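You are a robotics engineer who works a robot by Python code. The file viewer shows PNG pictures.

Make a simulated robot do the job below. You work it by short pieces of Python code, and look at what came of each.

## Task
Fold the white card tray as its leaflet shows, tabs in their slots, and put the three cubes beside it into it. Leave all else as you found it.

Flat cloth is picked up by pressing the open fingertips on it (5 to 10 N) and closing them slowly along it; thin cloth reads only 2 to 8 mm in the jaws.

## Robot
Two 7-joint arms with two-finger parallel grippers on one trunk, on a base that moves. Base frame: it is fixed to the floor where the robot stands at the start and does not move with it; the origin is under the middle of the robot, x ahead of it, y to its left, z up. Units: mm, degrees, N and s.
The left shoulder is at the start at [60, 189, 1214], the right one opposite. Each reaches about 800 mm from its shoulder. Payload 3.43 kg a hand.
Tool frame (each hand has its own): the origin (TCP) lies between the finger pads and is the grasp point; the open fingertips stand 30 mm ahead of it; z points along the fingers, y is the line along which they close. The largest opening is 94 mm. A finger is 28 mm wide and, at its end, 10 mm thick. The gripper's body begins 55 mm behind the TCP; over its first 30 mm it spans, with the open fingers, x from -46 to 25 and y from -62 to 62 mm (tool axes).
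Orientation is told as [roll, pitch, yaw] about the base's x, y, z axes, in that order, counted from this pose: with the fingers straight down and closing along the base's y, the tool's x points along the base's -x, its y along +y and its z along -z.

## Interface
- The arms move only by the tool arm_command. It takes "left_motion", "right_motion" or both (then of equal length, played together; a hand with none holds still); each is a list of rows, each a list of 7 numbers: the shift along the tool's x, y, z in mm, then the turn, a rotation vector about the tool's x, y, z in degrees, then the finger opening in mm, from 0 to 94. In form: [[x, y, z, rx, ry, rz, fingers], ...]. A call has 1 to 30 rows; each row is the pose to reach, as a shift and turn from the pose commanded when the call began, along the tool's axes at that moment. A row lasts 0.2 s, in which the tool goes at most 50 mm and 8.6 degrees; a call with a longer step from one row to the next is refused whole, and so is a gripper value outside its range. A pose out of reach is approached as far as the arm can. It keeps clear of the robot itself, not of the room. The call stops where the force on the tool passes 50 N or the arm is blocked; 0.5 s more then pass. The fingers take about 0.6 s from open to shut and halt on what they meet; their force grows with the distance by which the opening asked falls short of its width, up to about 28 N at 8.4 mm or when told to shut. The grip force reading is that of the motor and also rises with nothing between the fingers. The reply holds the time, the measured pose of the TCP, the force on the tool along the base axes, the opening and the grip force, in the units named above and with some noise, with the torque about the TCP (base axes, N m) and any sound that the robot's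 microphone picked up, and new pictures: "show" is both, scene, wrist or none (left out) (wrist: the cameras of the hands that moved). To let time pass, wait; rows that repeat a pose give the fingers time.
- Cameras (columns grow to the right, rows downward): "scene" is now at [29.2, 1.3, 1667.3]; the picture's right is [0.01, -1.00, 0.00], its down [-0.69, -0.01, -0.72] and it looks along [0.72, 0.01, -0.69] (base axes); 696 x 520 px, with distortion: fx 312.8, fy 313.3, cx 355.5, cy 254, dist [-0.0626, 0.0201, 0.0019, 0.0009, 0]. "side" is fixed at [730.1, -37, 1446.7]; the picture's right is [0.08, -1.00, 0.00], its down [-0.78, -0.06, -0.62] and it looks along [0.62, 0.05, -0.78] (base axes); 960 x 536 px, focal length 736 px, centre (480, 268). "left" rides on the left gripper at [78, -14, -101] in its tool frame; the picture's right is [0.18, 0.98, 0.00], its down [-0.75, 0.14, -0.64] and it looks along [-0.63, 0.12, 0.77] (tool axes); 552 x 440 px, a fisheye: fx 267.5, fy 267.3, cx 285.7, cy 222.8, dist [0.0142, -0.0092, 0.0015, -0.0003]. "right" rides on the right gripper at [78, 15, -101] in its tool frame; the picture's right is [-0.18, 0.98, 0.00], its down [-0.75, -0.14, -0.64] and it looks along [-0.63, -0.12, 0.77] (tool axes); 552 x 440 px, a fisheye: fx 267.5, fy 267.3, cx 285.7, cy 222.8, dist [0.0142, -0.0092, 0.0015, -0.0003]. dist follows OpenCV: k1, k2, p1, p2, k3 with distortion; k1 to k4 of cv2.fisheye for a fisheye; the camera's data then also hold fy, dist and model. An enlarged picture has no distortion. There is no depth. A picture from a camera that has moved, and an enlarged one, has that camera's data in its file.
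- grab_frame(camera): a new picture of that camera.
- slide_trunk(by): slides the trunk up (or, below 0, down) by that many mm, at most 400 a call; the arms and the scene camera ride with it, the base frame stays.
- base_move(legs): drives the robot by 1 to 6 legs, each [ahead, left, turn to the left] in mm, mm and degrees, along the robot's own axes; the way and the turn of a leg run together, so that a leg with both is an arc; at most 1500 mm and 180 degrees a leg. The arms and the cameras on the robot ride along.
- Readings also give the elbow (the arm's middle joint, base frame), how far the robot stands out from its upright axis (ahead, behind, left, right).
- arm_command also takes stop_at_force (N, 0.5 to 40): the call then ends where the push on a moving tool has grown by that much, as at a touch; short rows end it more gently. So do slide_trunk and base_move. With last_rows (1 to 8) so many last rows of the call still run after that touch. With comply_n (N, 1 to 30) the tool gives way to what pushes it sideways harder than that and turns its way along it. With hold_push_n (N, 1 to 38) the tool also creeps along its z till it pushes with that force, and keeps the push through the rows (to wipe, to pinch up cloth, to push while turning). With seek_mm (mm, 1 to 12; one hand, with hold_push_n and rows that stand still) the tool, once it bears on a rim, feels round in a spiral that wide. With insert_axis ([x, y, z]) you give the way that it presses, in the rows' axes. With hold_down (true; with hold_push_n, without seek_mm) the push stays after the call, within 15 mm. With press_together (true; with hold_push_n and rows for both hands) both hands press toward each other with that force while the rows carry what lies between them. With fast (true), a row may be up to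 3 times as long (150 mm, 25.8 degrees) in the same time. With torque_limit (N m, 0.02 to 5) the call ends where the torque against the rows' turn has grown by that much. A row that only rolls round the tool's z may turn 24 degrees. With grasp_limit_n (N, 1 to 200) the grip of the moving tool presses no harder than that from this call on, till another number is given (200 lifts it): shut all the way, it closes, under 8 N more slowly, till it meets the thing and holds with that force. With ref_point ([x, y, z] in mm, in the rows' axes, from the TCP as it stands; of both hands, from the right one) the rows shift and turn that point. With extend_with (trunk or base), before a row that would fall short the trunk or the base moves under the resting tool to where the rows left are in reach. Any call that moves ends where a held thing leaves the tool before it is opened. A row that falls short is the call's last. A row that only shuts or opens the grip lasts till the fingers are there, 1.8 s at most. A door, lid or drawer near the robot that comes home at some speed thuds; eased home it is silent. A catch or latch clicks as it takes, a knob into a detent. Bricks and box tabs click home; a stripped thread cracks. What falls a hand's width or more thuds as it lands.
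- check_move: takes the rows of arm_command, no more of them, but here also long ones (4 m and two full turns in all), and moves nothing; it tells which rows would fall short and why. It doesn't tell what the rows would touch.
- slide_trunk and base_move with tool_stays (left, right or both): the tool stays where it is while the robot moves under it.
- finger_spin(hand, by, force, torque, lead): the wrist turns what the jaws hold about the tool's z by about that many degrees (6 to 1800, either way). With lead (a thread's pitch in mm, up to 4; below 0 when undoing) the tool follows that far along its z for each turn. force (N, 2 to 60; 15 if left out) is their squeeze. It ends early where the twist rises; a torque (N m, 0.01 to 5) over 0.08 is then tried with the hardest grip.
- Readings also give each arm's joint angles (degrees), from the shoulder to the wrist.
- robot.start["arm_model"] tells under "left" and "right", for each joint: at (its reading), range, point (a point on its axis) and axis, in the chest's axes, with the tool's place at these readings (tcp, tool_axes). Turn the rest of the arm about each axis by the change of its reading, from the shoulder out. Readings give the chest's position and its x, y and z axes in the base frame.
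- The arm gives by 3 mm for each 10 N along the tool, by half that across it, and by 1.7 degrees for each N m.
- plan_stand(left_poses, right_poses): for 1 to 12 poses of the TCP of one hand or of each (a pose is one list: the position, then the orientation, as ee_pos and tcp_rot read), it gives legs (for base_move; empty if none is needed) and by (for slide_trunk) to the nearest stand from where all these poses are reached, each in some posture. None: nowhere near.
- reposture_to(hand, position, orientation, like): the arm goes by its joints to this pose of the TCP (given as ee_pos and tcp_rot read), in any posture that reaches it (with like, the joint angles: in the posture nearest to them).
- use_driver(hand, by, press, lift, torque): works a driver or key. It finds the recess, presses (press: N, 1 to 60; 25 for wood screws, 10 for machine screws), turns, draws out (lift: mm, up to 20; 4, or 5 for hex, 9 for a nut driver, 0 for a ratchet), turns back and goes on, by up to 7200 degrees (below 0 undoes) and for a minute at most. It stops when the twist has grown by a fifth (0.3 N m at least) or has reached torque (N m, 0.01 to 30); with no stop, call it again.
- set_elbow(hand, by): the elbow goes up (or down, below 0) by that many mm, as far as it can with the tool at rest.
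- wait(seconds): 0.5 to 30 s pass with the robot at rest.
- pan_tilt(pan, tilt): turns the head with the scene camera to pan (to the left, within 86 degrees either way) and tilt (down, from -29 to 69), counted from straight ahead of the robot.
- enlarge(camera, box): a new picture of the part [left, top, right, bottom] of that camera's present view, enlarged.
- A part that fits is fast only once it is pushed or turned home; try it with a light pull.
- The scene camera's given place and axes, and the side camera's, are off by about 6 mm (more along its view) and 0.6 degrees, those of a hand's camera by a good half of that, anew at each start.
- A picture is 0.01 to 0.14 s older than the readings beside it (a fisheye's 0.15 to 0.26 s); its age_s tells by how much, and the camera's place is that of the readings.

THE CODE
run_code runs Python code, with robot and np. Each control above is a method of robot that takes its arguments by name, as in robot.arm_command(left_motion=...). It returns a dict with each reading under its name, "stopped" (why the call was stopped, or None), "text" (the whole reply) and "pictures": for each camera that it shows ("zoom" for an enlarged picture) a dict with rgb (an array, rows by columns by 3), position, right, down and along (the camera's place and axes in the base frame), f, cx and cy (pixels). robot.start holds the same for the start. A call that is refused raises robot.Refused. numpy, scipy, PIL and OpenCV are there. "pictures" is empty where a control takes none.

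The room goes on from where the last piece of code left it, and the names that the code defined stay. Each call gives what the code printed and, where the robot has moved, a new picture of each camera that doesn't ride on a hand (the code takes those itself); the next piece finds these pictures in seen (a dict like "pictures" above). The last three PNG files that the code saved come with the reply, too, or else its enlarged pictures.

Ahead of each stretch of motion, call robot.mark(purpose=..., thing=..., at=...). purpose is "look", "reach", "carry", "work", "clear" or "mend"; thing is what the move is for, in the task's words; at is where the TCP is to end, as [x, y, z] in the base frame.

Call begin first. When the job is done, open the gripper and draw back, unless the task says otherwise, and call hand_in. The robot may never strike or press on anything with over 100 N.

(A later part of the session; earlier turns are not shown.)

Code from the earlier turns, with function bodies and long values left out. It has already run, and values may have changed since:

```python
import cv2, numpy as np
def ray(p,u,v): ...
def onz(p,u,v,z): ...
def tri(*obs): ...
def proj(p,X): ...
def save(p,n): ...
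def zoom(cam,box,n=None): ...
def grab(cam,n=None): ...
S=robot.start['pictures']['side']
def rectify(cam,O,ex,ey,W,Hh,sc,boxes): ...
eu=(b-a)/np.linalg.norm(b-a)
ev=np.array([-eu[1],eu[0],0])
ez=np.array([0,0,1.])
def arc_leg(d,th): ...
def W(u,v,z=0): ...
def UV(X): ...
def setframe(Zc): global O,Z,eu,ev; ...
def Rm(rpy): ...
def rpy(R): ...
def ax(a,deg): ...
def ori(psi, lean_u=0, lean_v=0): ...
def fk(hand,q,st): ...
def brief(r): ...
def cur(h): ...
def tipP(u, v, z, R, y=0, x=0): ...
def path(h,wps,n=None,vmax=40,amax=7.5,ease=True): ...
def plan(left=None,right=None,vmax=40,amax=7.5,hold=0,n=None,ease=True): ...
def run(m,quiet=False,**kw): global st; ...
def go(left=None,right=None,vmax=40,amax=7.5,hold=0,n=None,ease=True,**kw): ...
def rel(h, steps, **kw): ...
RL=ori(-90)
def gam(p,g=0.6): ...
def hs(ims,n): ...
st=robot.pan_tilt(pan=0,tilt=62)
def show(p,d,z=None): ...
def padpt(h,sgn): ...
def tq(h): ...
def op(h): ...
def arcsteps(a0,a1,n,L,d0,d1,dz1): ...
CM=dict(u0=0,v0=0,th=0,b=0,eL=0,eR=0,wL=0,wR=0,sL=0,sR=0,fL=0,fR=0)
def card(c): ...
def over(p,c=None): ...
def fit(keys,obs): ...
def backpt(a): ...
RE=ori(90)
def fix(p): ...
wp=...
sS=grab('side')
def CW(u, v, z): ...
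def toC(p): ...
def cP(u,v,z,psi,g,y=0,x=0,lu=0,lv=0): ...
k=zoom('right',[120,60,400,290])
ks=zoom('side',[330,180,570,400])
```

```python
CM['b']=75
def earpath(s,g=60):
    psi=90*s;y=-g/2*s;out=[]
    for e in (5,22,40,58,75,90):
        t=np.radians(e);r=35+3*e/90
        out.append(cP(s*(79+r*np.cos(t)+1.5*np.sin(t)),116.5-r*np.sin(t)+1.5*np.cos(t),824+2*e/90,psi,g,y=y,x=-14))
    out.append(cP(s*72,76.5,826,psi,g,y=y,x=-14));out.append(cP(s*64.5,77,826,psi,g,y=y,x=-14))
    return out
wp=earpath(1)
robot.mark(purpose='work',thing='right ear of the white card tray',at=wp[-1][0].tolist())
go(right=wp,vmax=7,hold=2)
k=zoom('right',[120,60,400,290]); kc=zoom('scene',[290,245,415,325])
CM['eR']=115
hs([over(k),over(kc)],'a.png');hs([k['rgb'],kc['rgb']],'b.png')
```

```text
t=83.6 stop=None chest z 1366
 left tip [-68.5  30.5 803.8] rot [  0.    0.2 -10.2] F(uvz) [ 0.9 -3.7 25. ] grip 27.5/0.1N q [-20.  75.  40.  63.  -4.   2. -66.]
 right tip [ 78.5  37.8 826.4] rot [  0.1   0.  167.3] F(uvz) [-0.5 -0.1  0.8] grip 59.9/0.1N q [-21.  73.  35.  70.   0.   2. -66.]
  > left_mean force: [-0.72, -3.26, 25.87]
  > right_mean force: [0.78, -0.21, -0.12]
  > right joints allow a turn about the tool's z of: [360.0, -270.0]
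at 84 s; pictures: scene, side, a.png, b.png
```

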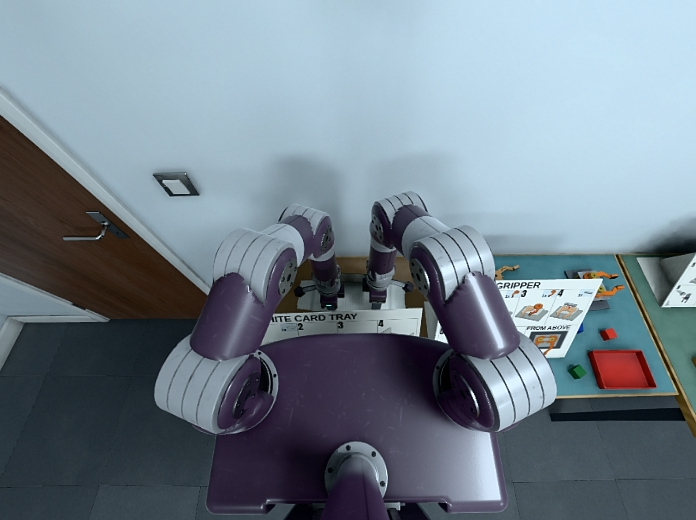

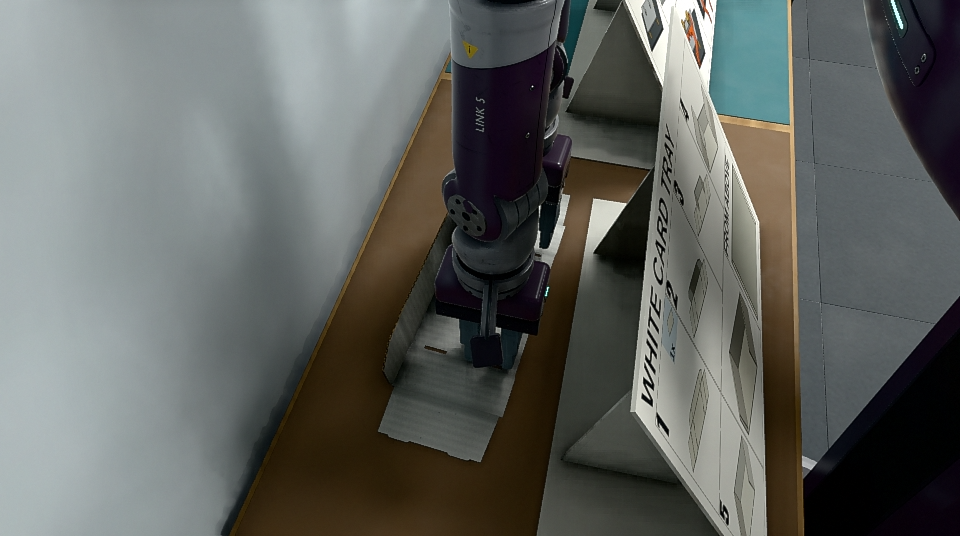

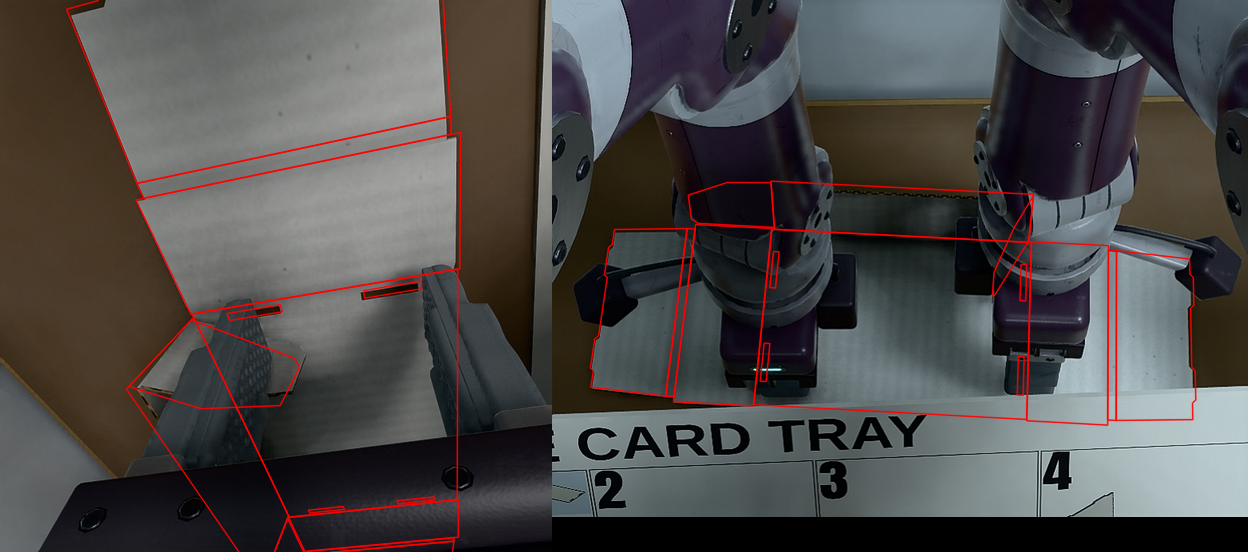

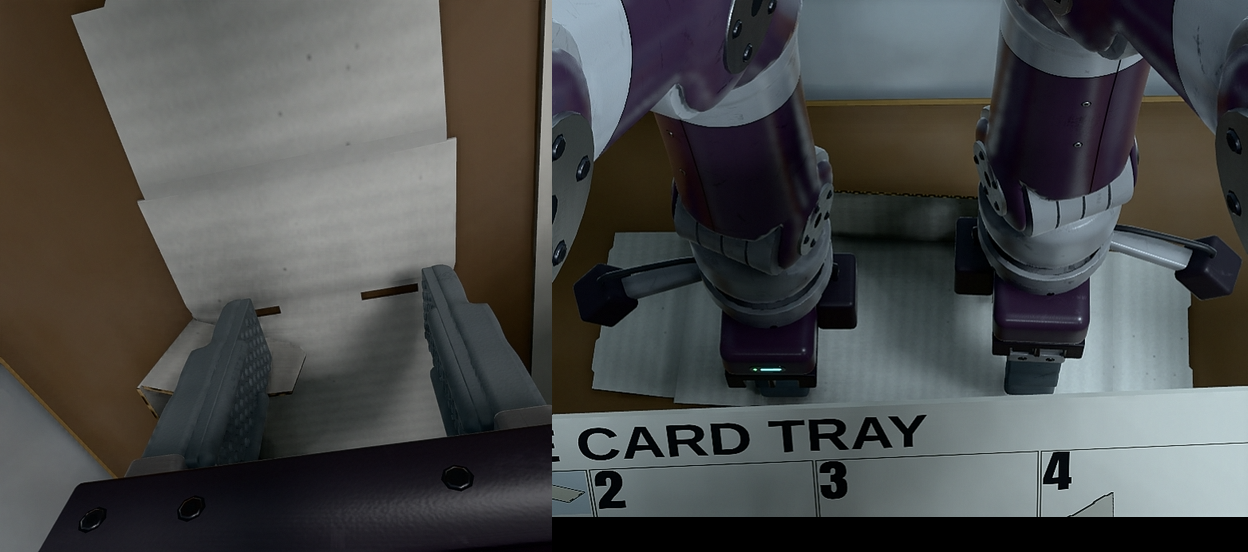

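```python
rel('right',[(-3,1,0,60),(-5.5,2,0,60)],quiet=True)
robot.mark(purpose='reach',thing='white card tray (hold it down)',at=cP(57,52,803,90,70)[0].tolist())
go(right=[cP(98,50,834,90,62),cP(100,51,862,90,68),cP(62,52,864,90,70),cP(57,52,835,90,70),cP(57,52,809,90,70)],vmax=22)
print(toC(padpt('right',-1)),toC(padpt('right',1)))
k=zoom('right',[120,30,420,260]); kc=zoom('scene',[290,245,415,325])
CM['eR']=75
hs([over(k),over(kc)],'a.png')
```

```text
t=86.7 stop=None chest z 1366
 left tip [-68.4  30.6 803.8] rot [  0.    0.1 -10.2] F(uvz) [ 0.7 -3.2 25.6] grip 27.5/0.1N q [-20.  76.  38.  64.  -2.   1. -68.]
 right tip [ 52.7  46.  809.8] rot [ -0.2  -0.1 167. ] F(uvz) [0.9 0.1 0.2] grip 71.1/0.0N q [-24.  79.  31.  64.  -1.   5. -62.]
  > right joints allow a turn about the tool's z of: [140.0, -110.0]
[ 55.2  88.9 809.9] [ 55.1  17.8 809.7]
at 87 s; pictures: scene, side, a.png
```

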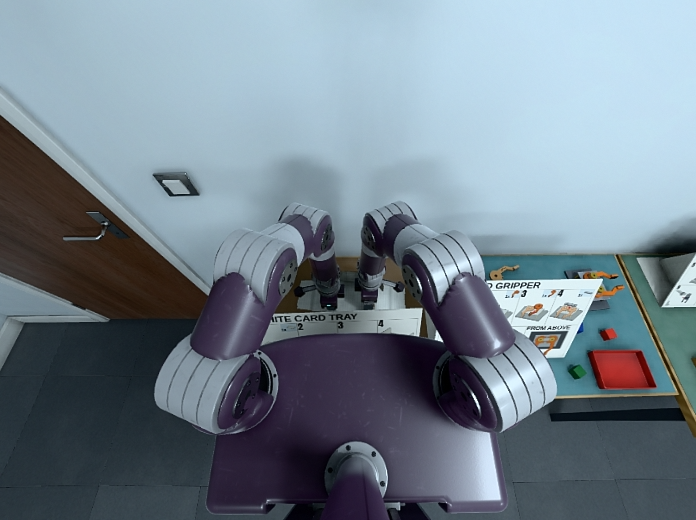

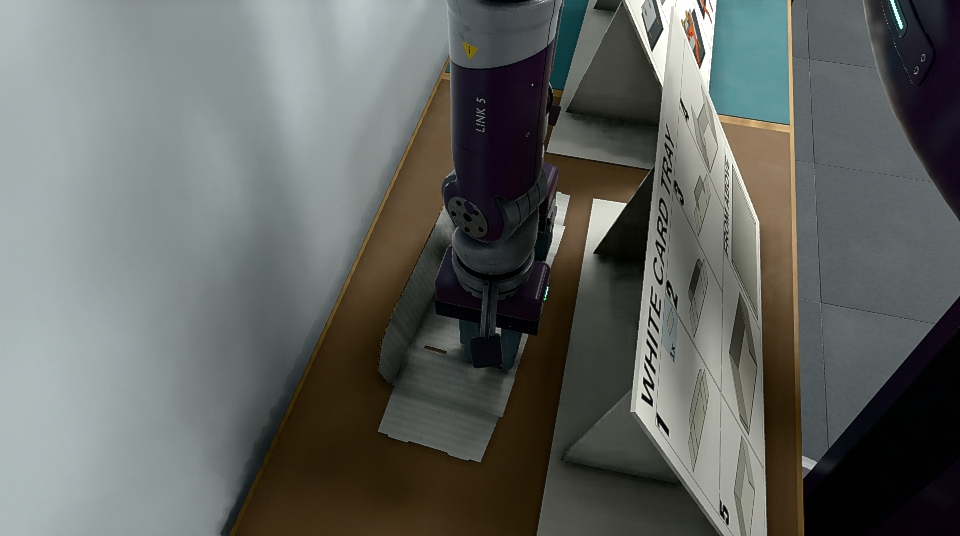

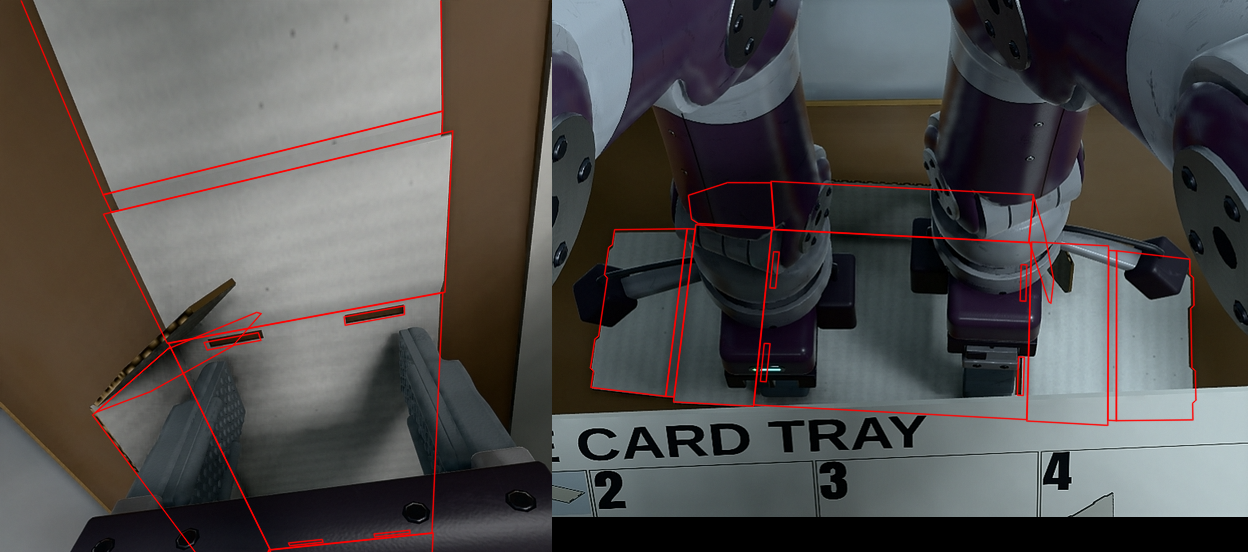

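```python
fit(['b','eR'],[(k,'earR',3,(235,281)),(k,'back',2,(94,411))])
robot.mark(purpose='work',thing='white card tray (hold it down)',at=cP(57,52,803,90,70)[0].tolist())
rel('right',[(0.5,0,-2.5,70),(1,0,-5,70)]+[(1,0,-5,70)]*4,hold_push_n=24,hold_down=True)
w=cP(-128,129,825,-90,60,y=30)
robot.mark(purpose='reach',thing='left ear of the white card tray',at=w[0].tolist())
rel('left',[(0,0,8,28),(0,0,16,28)],quiet=True)
go(left=[cP(-85,50,856,-90,50),cP(-122,132,862,-90,60,y=30),cP(-128,134,845,-90,60,y=30),cP(-128,133,825,-90,60,y=30)],vmax=25)
print(toC(padpt('left',1)))
k=zoom('left',[170,60,450,290]); ks=zoom('side',[330,220,570,470])
hs([over(k),over(ks)],'a.png')
```

```text
{'b': 83.7, 'eR': 59.2} res mm [-4.   3.9  5.8  1.1]
t=88.1 stop=None chest z 1368
 left tip [-68.5  30.7 803.8] rot [  0.2   0.  -10.2] F(uvz) [ 0.5  0.8 26.2] grip 27.5/0.2N q [-20.  76.  38.  64.  -2.   1. -68.]
 right tip [ 54.8  46.4 803.8] rot [ -0.2  -0.1 167. ] F(uvz) [-0.3 -3.2 24.4] grip 71.2/0.3N q [-24.  81.  31.  63.   0.   6. -63.]
  > left_mean force: [0.09, -0.09, 26.28]
  > right_mean force: [-0.16, -2.76, 26.46]
  > right joints allow a turn about the tool's z of: [230.0, -110.0]
t=92.0 stop=None chest z 1367
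 left tip [-126.3  107.3  825.1] rot [  0.1  -0.1 -12.6] F(uvz) [-0.2  0.2  0.1] grip 60.8/0.1N q [ -8.  81.  24.  65.  -0.  10. -84.]
 right tip [ 54.8  46.7 803.8] rot [ -0.1  -0.1 167.1] F(uvz) [ 0.3 -5.7 23.6] grip 71.2/0.5N q [-24.  81.  30.  64.   0.   5. -63.]
  > left joints allow a turn about the tool's z of: [90.0, -250.0]
[-127.2  134.7  825.2]
at 92 s; pictures: scene, side, a.png
```

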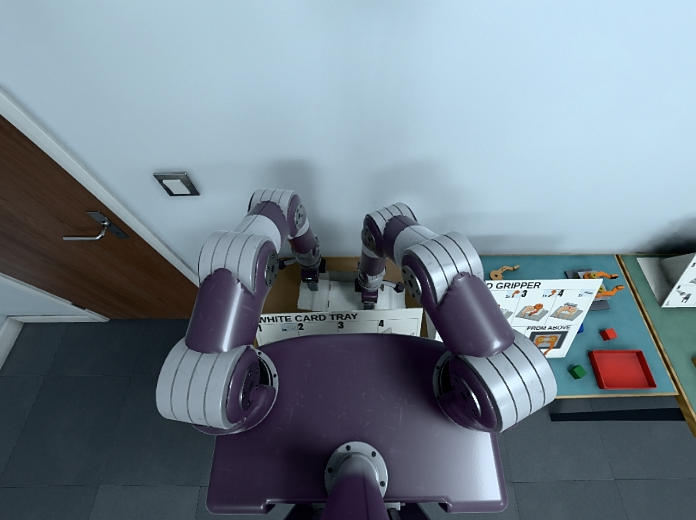

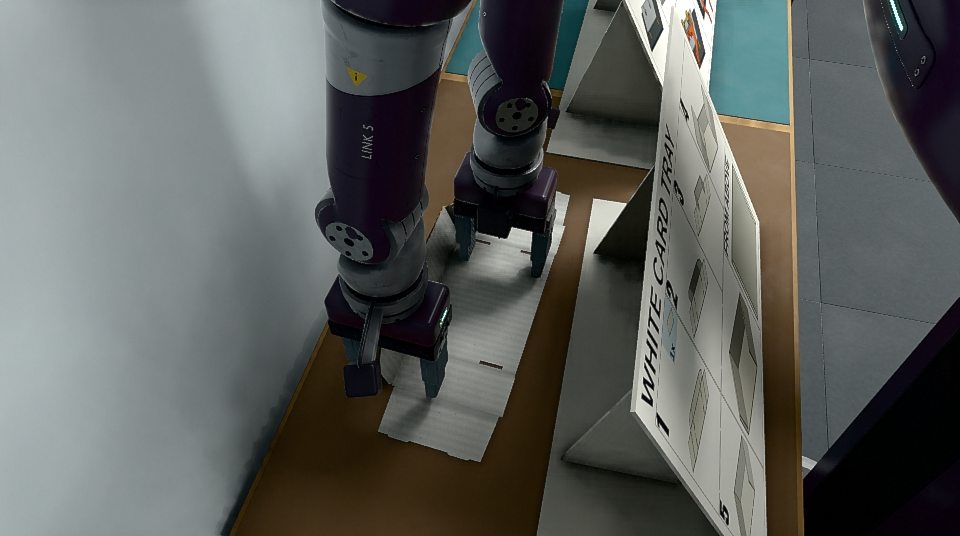

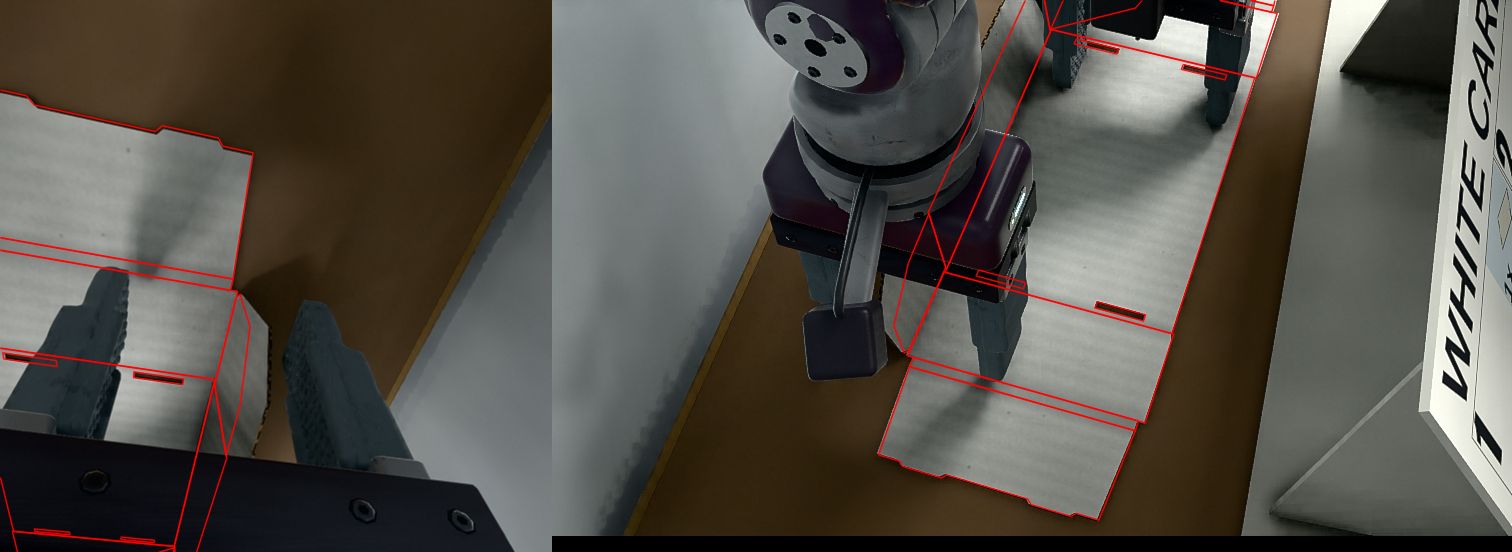

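```python
CM['b']=70;CM['eR']=58
wp=earpath(-1)+[cP(-57,80,826,-90,60,y=30,x=-14),cP(-51,84,826,-90,60,y=30,x=-14)]
robot.mark(purpose='work',thing='left ear of the white card tray',at=wp[-1][0].tolist())
go(left=wp,vmax=8,hold=1)
k=zoom('left',[150,60,450,300]); CM['eL']=135; i1=over(k)
w=cP(-186,56,815,0,94,y=47,lu=-2)
robot.mark(purpose='reach',thing='left side wall of the white card tray',at=w[0].tolist())
go(left=[cP(-84,72,830,-90,60,y=30,x=-14),cP(-116,45,864,-70,70),cP(-138,54,866,-20,90),cP(-186,56,845,0,94,y=47,lu=-2),w],vmax=25)
print(toC(padpt('left',1)),toC(padpt('left',-1)))
k=zoom('left',[130,40,450,290]); kc=zoom('scene',[290,245,415,325]);CM['eL']=68
hs([i1,over(k),over(kc)],'a.png')
```

```text
t=96.0 stop=None chest z 1368
 left tip [-68.4  51.7 827. ] rot [  0.1   0.  -12.7] F(uvz) [-0.2 -1.2  0.5] grip 60.8/0.0N q [-19.  74.  34.  68.  -2.   4. -72.]
 right tip [ 54.8  46.8 803.8] rot [ -0.1  -0.1 167.1] F(uvz) [-0.2 -4.3 22.9] grip 71.2/0.6N q [-24.  81.  29.  65.   0.   5. -63.]
  > left joints allow a turn about the tool's z of: [160.0, -140.0]
t=100.5 stop=None chest z 1366
 left tip [-140.4   62.1  815.3] rot [-1.8  0.  77. ] F(uvz) [-0.3 -0.2  0.2] grip 93.5/0.1N q [ -5.  70.  48.  57.  17.   6. -15.]
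 right tip [ 55.2  47.8 803.7] rot [ -0.1  -0.1 167.1] F(uvz) [ 0.3 -2.8 22.9] grip 71.2/0.1N q [-24.  81.  28.  66.  -0.   5. -63.]
  > left joints allow a turn about the tool's z of: [170.0, -320.0]
[-185.3   58.5  813.8] [-91.9  58.3 816.8]
at 100 s; pictures: scene, side, a.png
```

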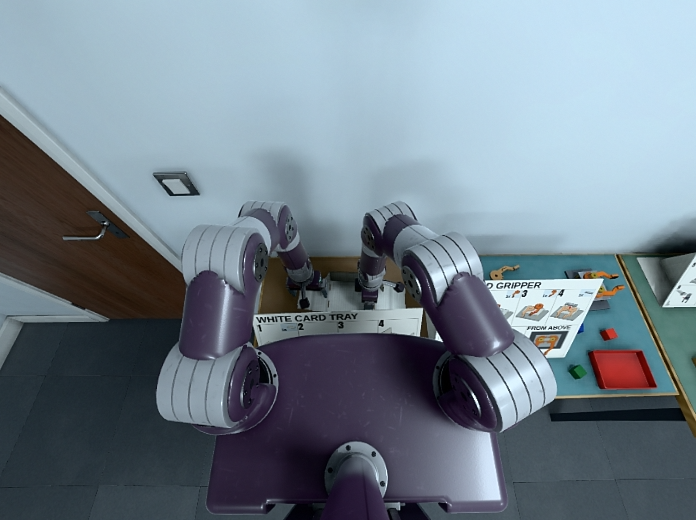

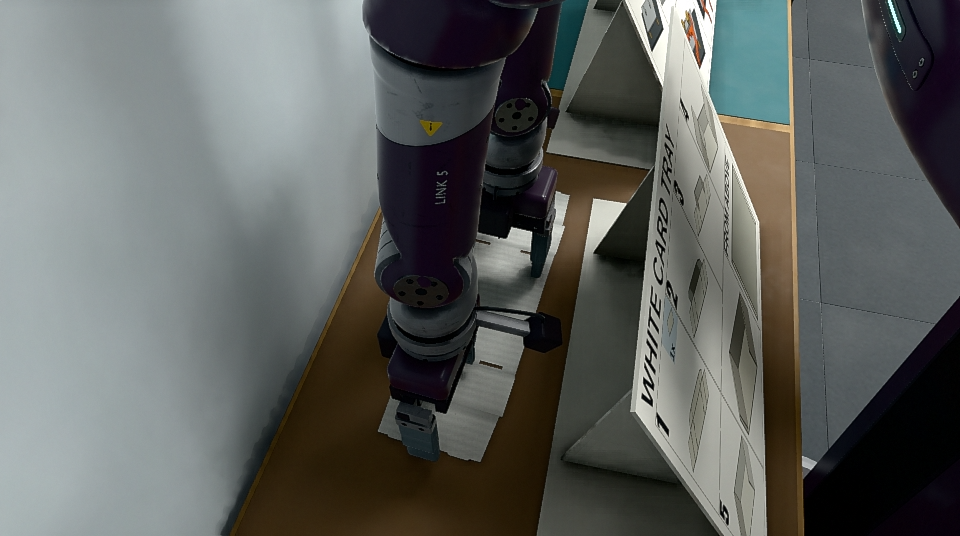

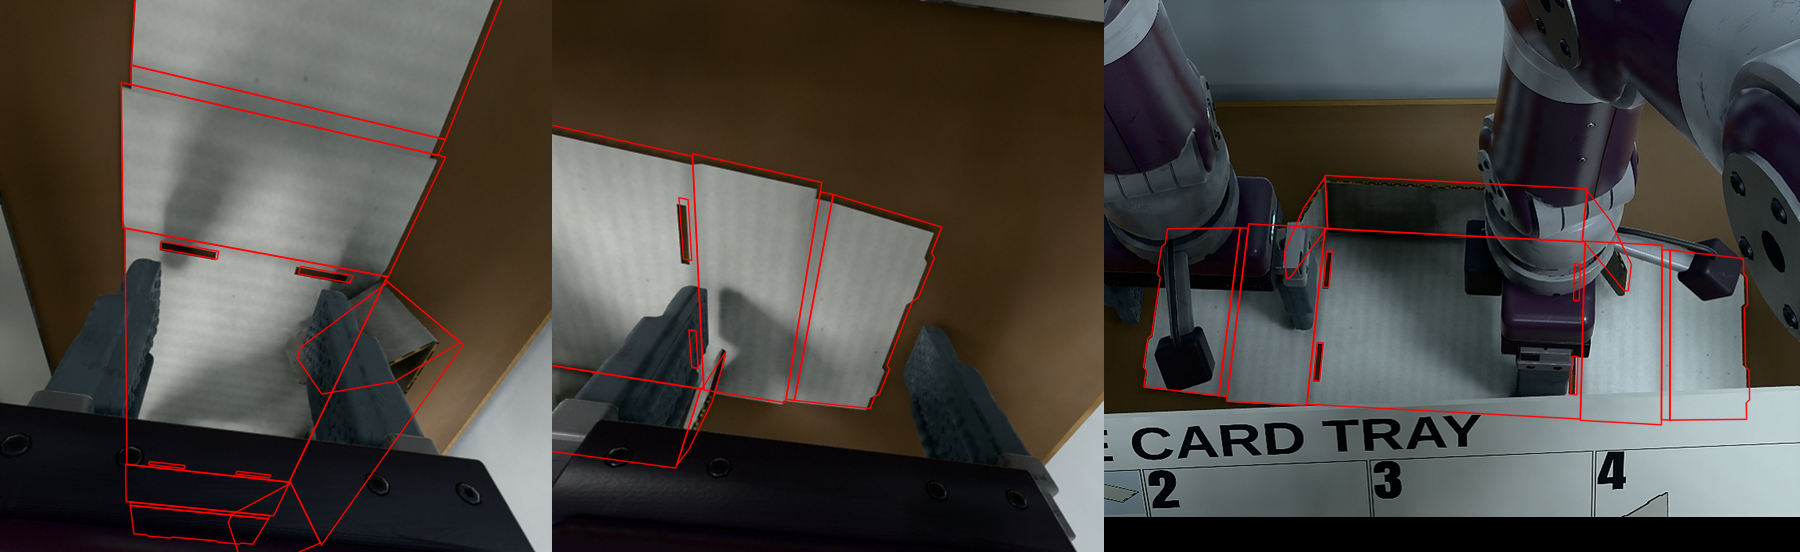

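```python
rel('left',[(0.5,-0.3,-4,94),(1,-0.5,-7.5,94)]+[(1,-0.5,-7.5-1.0*i,94) for i in range(1,9)],stop_at_force=2.5)
print(toC(padpt('left',1)),toC(padpt('left',-1)))
def relC(h,steps,**kw):
    Rz=ax([0,0,1],CM['th'])
    return rel(h,[tuple(Rz@np.array(s[:3],float))+(s[3],) for s in steps],**kw)
robot.mark(purpose='work',thing='left side wall of the white card tray',at=cP(-110,56,890,0,94,y=47)[0].tolist())
d=-175.0-toC(padpt('left',1))[0]
relC('left',[(0,0,0,94)]*2+[(d*i/6,0,0,94) for i in range(1,7)]+[(d,0,0,94)]*2,hold_push_n=2)
print(toC(padpt('left',1)),toC(padpt('left',-1)),tq('left'))
k=zoom('left',[300,110,450,260]);ks=zoom('side',[375,415,475,475])
hs([k['rgb'],ks['rgb']],'a.png')
```

```text
t=102.7 stop=stopped in row 8 (left hand): the force on the tool changed by as much as was asked; the commanded pose now lies on the row's line, as far along as the tool got chest z 1366
 left tip [-139.9   59.6  804.4] rot [-1.8 -0.1 76.9] F(uvz) [0.5 0.3 0.2] grip 93.5/0.0N q [ -6.  73.  46.  55.  17.   6. -14.]
 right tip [ 55.2  47.8 803.7] rot [ -0.1  -0.1 167.1] F(uvz) [ 1.1 -3.6 23.1] grip 71.2/0.5N q [-24.  81.  28.  66.  -0.   5. -63.]
  > left joints allow a turn about the tool's z of: [170.0, -320.0]
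  > stopped in row 8 (left hand): the force on the tool changed by as much as was asked; the commanded pose now lies on the row's line, as far along as the tool got
[-184.7   56.2  802.9] [-91.2  55.8 805.9]
t=104.8 stop=None chest z 1366
 left tip [-133.5   59.9  803.4] rot [-1.4 -0.2 76.9] F(uvz) [-11.    1.3   0.9] grip 94.2/1.5N q [ -7.  74.  44.  57.  15.   5. -11.]
 right tip [ 55.4  47.9 803.7] rot [  0.    0.2 167.1] F(uvz) [ 3.4 -4.1 23.4] grip 71.2/0.2N q [-24.  81.  28.  66.  -1.   5. -62.]
  > left_mean force: [-10.84, 3.73, 0.55]
  > right_mean force: [3.33, -3.79, 23.5]
  > left joints allow a turn about the tool's z of: [170.0, -320.0]
[-178.7   56.8  802.3] [-84.5  56.4 804.6] [0.05, 0.39, -0.08]
at 105 s; pictures: scene, side, a.png
```

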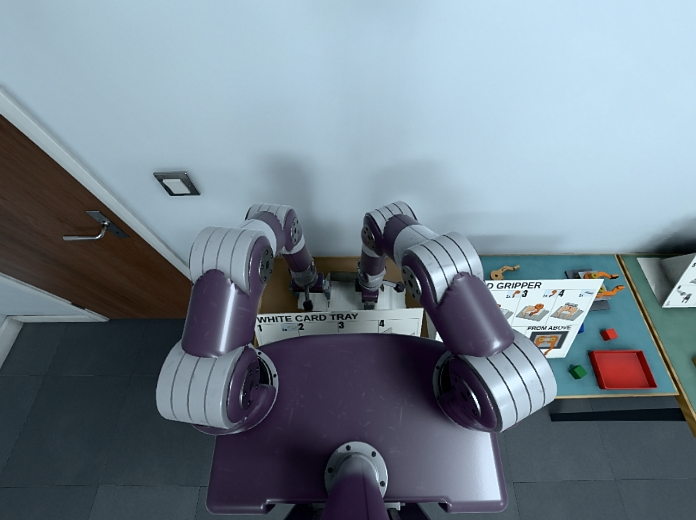

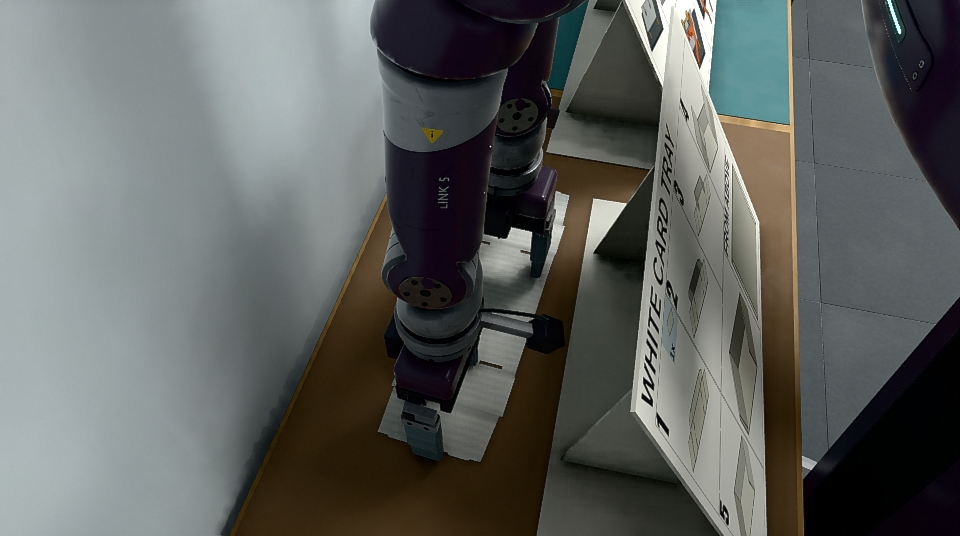

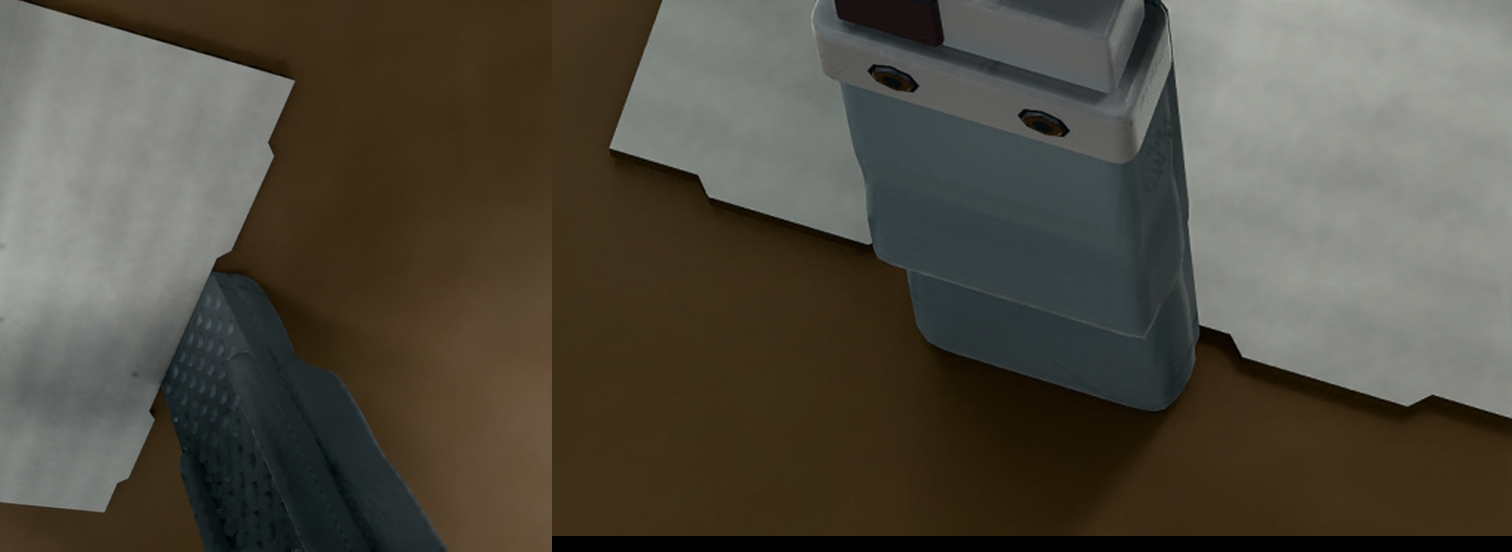

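```python
def sidearc(s,phis,Rs,phi0,R0_,g=94):
    return [(s*(R*np.cos(np.radians(p))-R0_*np.cos(np.radians(phi0))),0,R*np.sin(np.radians(p))-R0_*np.sin(np.radians(phi0)),g) for p,R in zip(phis,Rs)]
ph=[1,2.5,5,8,12,16,20,24,28,32,36,39,40,40,40]
Rs=np.interp(ph,[0,5,40],[94.3,94.3,91.5])
relC('left',sidearc(-1,ph,Rs,0,94.3))
print(toC(padpt('left',1)),tq('left'))
k=zoom('left',[130,40,450,290]); ks=zoom('side',[360,320,560,470])
CM.update(wL=22,sL=18,fL=18)
hs([over(k),over(ks)],'a.png');hs([k['rgb'],ks['rgb']],'b.png')
```

```text
t=107.9 stop=None chest z 1366
 left tip [-105.6   59.1  860.8] rot [-1.7 -0.1 76.9] F(uvz) [-0.8  0.5 -0.4] grip 93.7/0.0N q [-11.  60.  48.  66.  18.   6. -10.]
 right tip [ 55.4  48.  803.7] rot [ -0.1   0.  167.2] F(uvz) [ 0.4 -3.7 23.8] grip 71.2/0.5N q [-24.  81.  28.  66.  -0.   5. -63.]
  > left_mean force: [-0.12, 0.41, 0.36]
  > right_mean force: [0.07, -3.12, 23.65]
  > left joints allow a turn about the tool's z of: [170.0, -320.0]
[-150.5   57.6  859.4] [0.05, 0.02, 0.0]
at 108 s; pictures: scene, side, a.png, b.png
```

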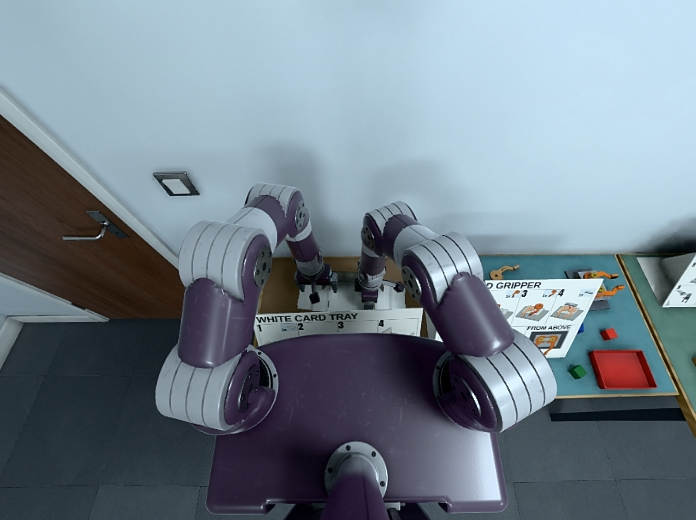

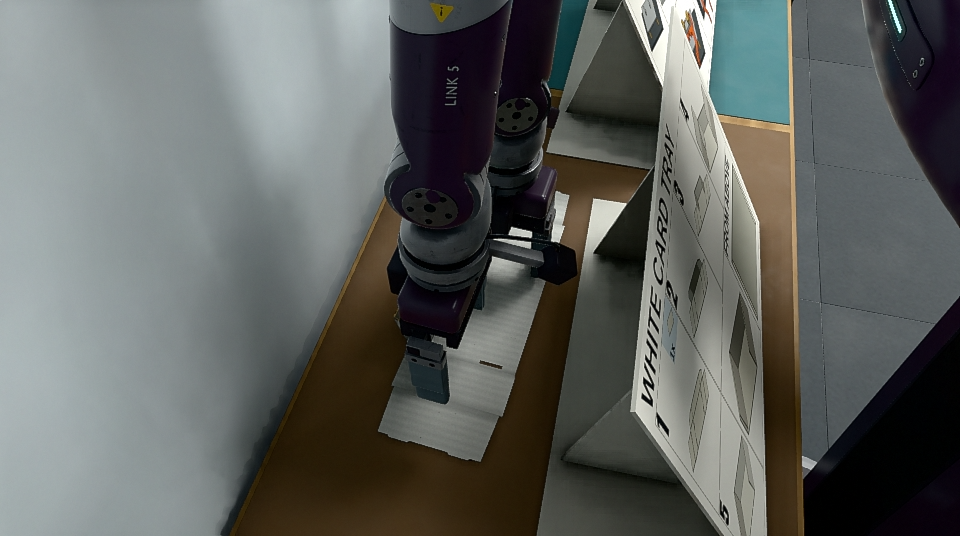

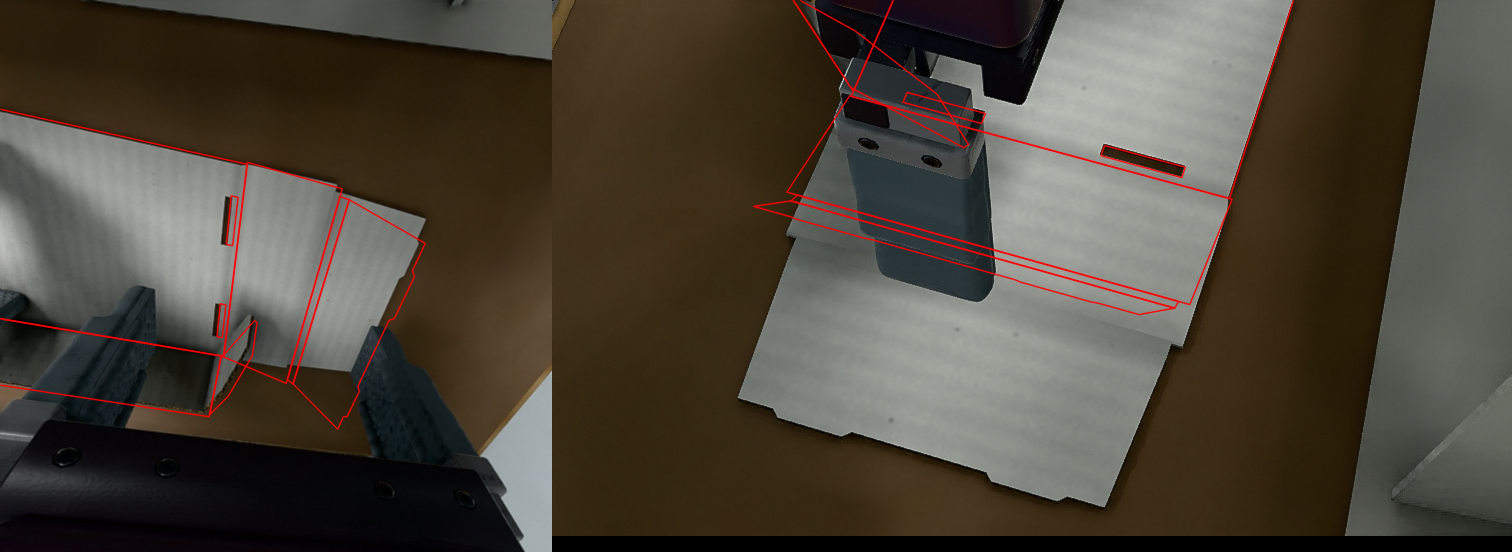

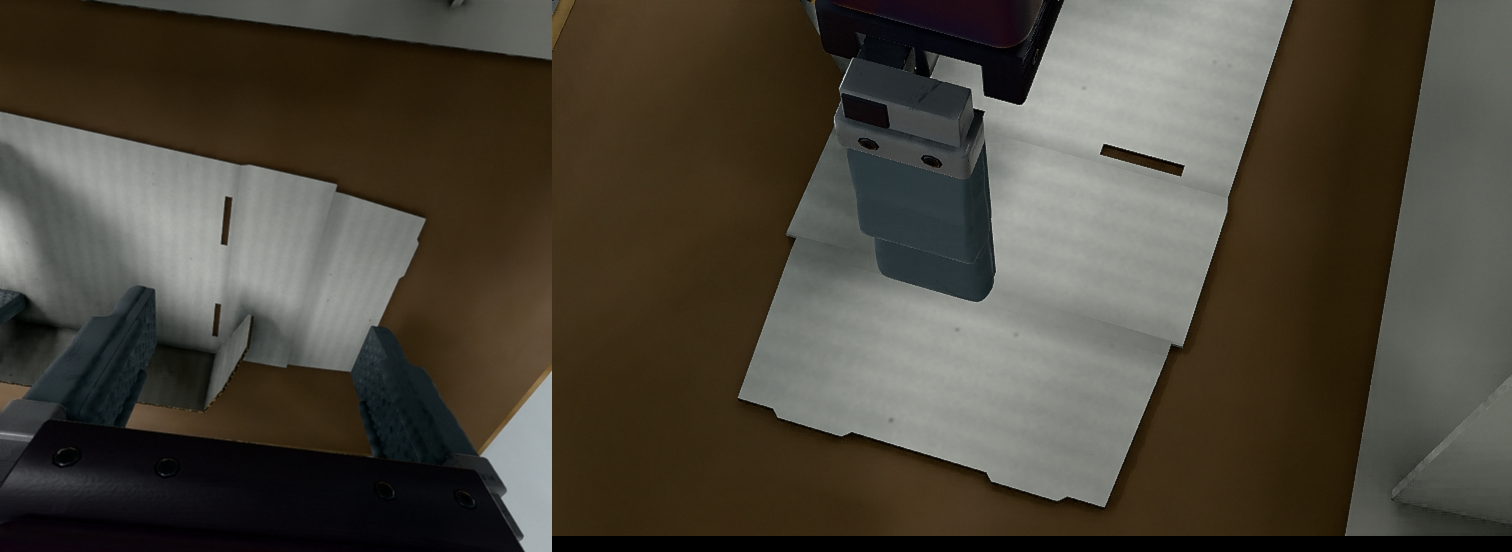

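```python
SW=4.0;FL=46.0
CM.update(wL=0,sL=0,fL=0)
w=cP(-184,56,808,0,94,y=47,lu=-1.8)
robot.mark(purpose='mend',thing='left side wall of the white card tray',at=w[0].tolist())
go(left=[cP(-182,55,845,0,94,y=47,lu=-1.8),w],vmax=20,quiet=True)
rel('left',[(0,0,-1.0*i,94) for i in range(1,11)],stop_at_force=2.5,quiet=True)
print(st['stopped'],toC(padpt('left',1)),toC(padpt('left',-1)))
p=toC(padpt('left',1));d=-176.0-p[0];dv=56.3-p[1]
relC('left',[(0,0,0,94)]*2+[(d*i/6,dv*min(1,i/3),0,94) for i in range(1,7)]+[(d,dv,0,94)]*2,hold_push_n=2)
print(toC(padpt('left',1)),tq('left'))
def flappt(b):
    t=np.radians(b);d=np.interp(b,[0,75],[2.6,2.0])
    return np.array([(46-d)*np.cos(t)+0.8*np.sin(t),(46-d)*np.sin(t)+0.8*(1-np.cos(t))])
def flaparc(s,b0,bs): return [(s*(flappt(b)-flappt(b0))[0],0,(flappt(b)-flappt(b0))[1],94) for b in bs]
robot.mark(purpose='work',thing='left side wall of the white card tray',at=cP(-145,56,848,0,94,y=47)[0].tolist())
relC('left',flaparc(-1,0,[2,5,9,14,19,24,29,33,35,35,35]))
print(toC(padpt('left',1)),tq('left'))
k=zoom('left',[270,100,450,270]); ks=zoom('side',[360,320,560,470])
hs([k['rgb'],ks['rgb']],'b.png')
```

```text
stopped in row 9 (left hand): the force on the tool changed by as much as was asked; the commanded pose now lies on the row's line, as far along as the tool got [-184.3   54.5  801.8] [-90.9  54.1 804.8]
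t=114.1 stop=None chest z 1366
 left tip [-133.9   60.5  803.2] rot [-1.5  0.1 77.1] F(uvz) [-8.   0.2  1.1] grip 94.3/1.9N q [ -7.  74.  44.  56.  15.   6. -11.]
 right tip [ 55.4  48.2 803.7] rot [ -0.1   0.1 167.2] F(uvz) [ 2.7 -1.9 23.5] grip 71.2/0.0N q [-24.  81.  28.  66.  -1.   5. -62.]
  > left_mean force: [-6.24, 1.02, 1.8]
  > right_mean force: [2.51, -3.54, 23.26]
  > left joints allow a turn about the tool's z of: [170.0, -310.0]
[-179.2   57.2  802. ] [0.02, 0.35, 0.05]
t=116.4 stop=None chest z 1366
 left tip [-128.2   58.   829.8] rot [-1.5  0.1 77.1] F(uvz) [-5.3 -0.9  1.7] grip 94.3/1.0N q [ -8.  68.  46.  61.  16.   6. -11.]
 right tip [ 55.5  48.2 803.7] rot [ -0.1   0.1 167.2] F(uvz) [ 2.3 -1.7 23. ] grip 71.2/0.9N q [-24.  81.  28.  66.  -1.   5. -62.]
  > left_mean force: [-5.79, 0.26, 2.28]
  > right_mean force: [1.95, -2.47, 23.61]
  > left joints allow a turn about the tool's z of: [170.0, -320.0]
[-173.3   55.   828.6] [0.0, 0.28, 0.03]
at 116 s; pictures: scene, side, b.png
```

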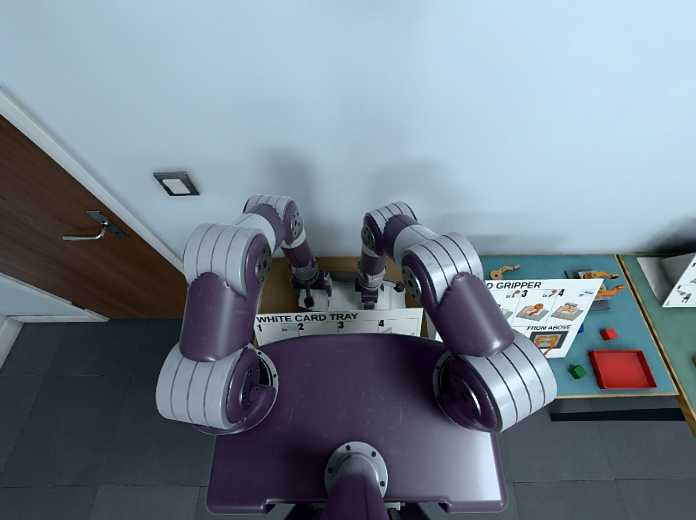

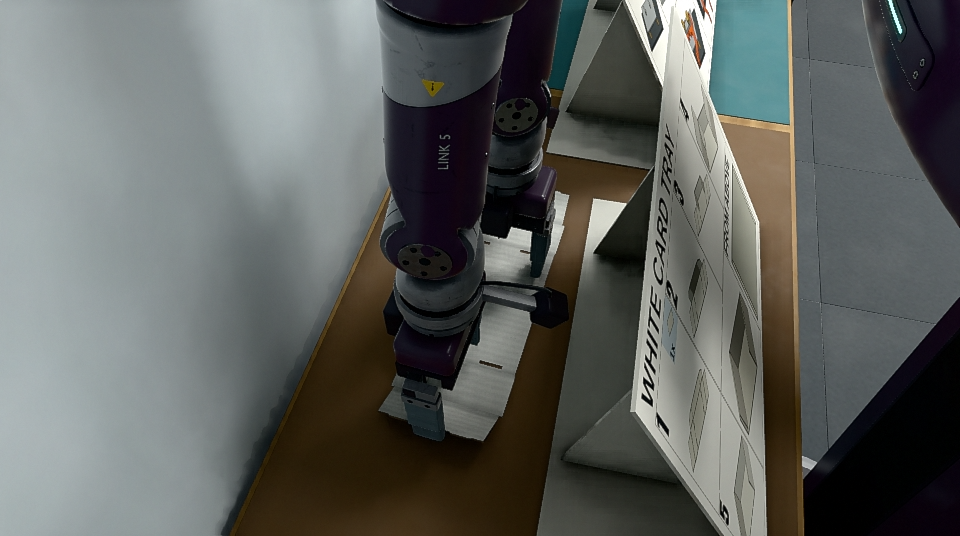

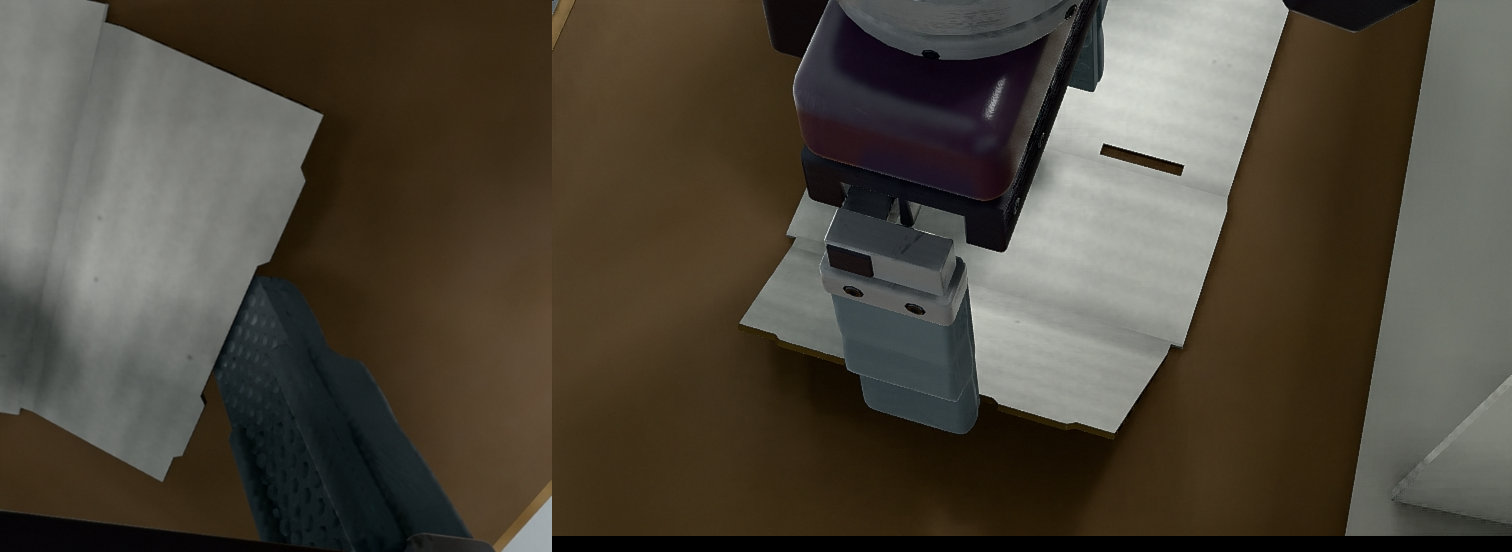

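```python
relC('left',flaparc(-1,35,[38,43,49,55,61,67,72,76,78,78,78]))
print(toC(padpt('left',1)),tq('left'))
k=zoom('left',[230,80,450,270]); ks=zoom('side',[360,320,560,470])
CM.update(sL=30,fL=48)
hs([over(k),over(ks)],'b.png')
```

```text
t=118.7 stop=None chest z 1366
 left tip [-96.9  59.  847.5] rot [-1.9  0.1 77. ] F(uvz) [-1.  -0.6  0.6] grip 93.7/0.3N q [-12.  64.  47.  63.  17.   6.  -8.]
 right tip [ 55.4  48.2 803.7] rot [ -0.1   0.  167.2] F(uvz) [ 1.5 -3.3 22.9] grip 71.2/0.3N q [-24.  81.  28.  66.  -0.   5. -62.]
  > left_mean force: [-1.52, 0.23, 0.61]
  > right_mean force: [0.66, -2.63, 23.43]
  > left joints allow a turn about the tool's z of: [170.0, -310.0]
[-141.9   57.9  846. ] [0.02, 0.03, -0.01]
at 119 s; pictures: scene, side, b.png
```

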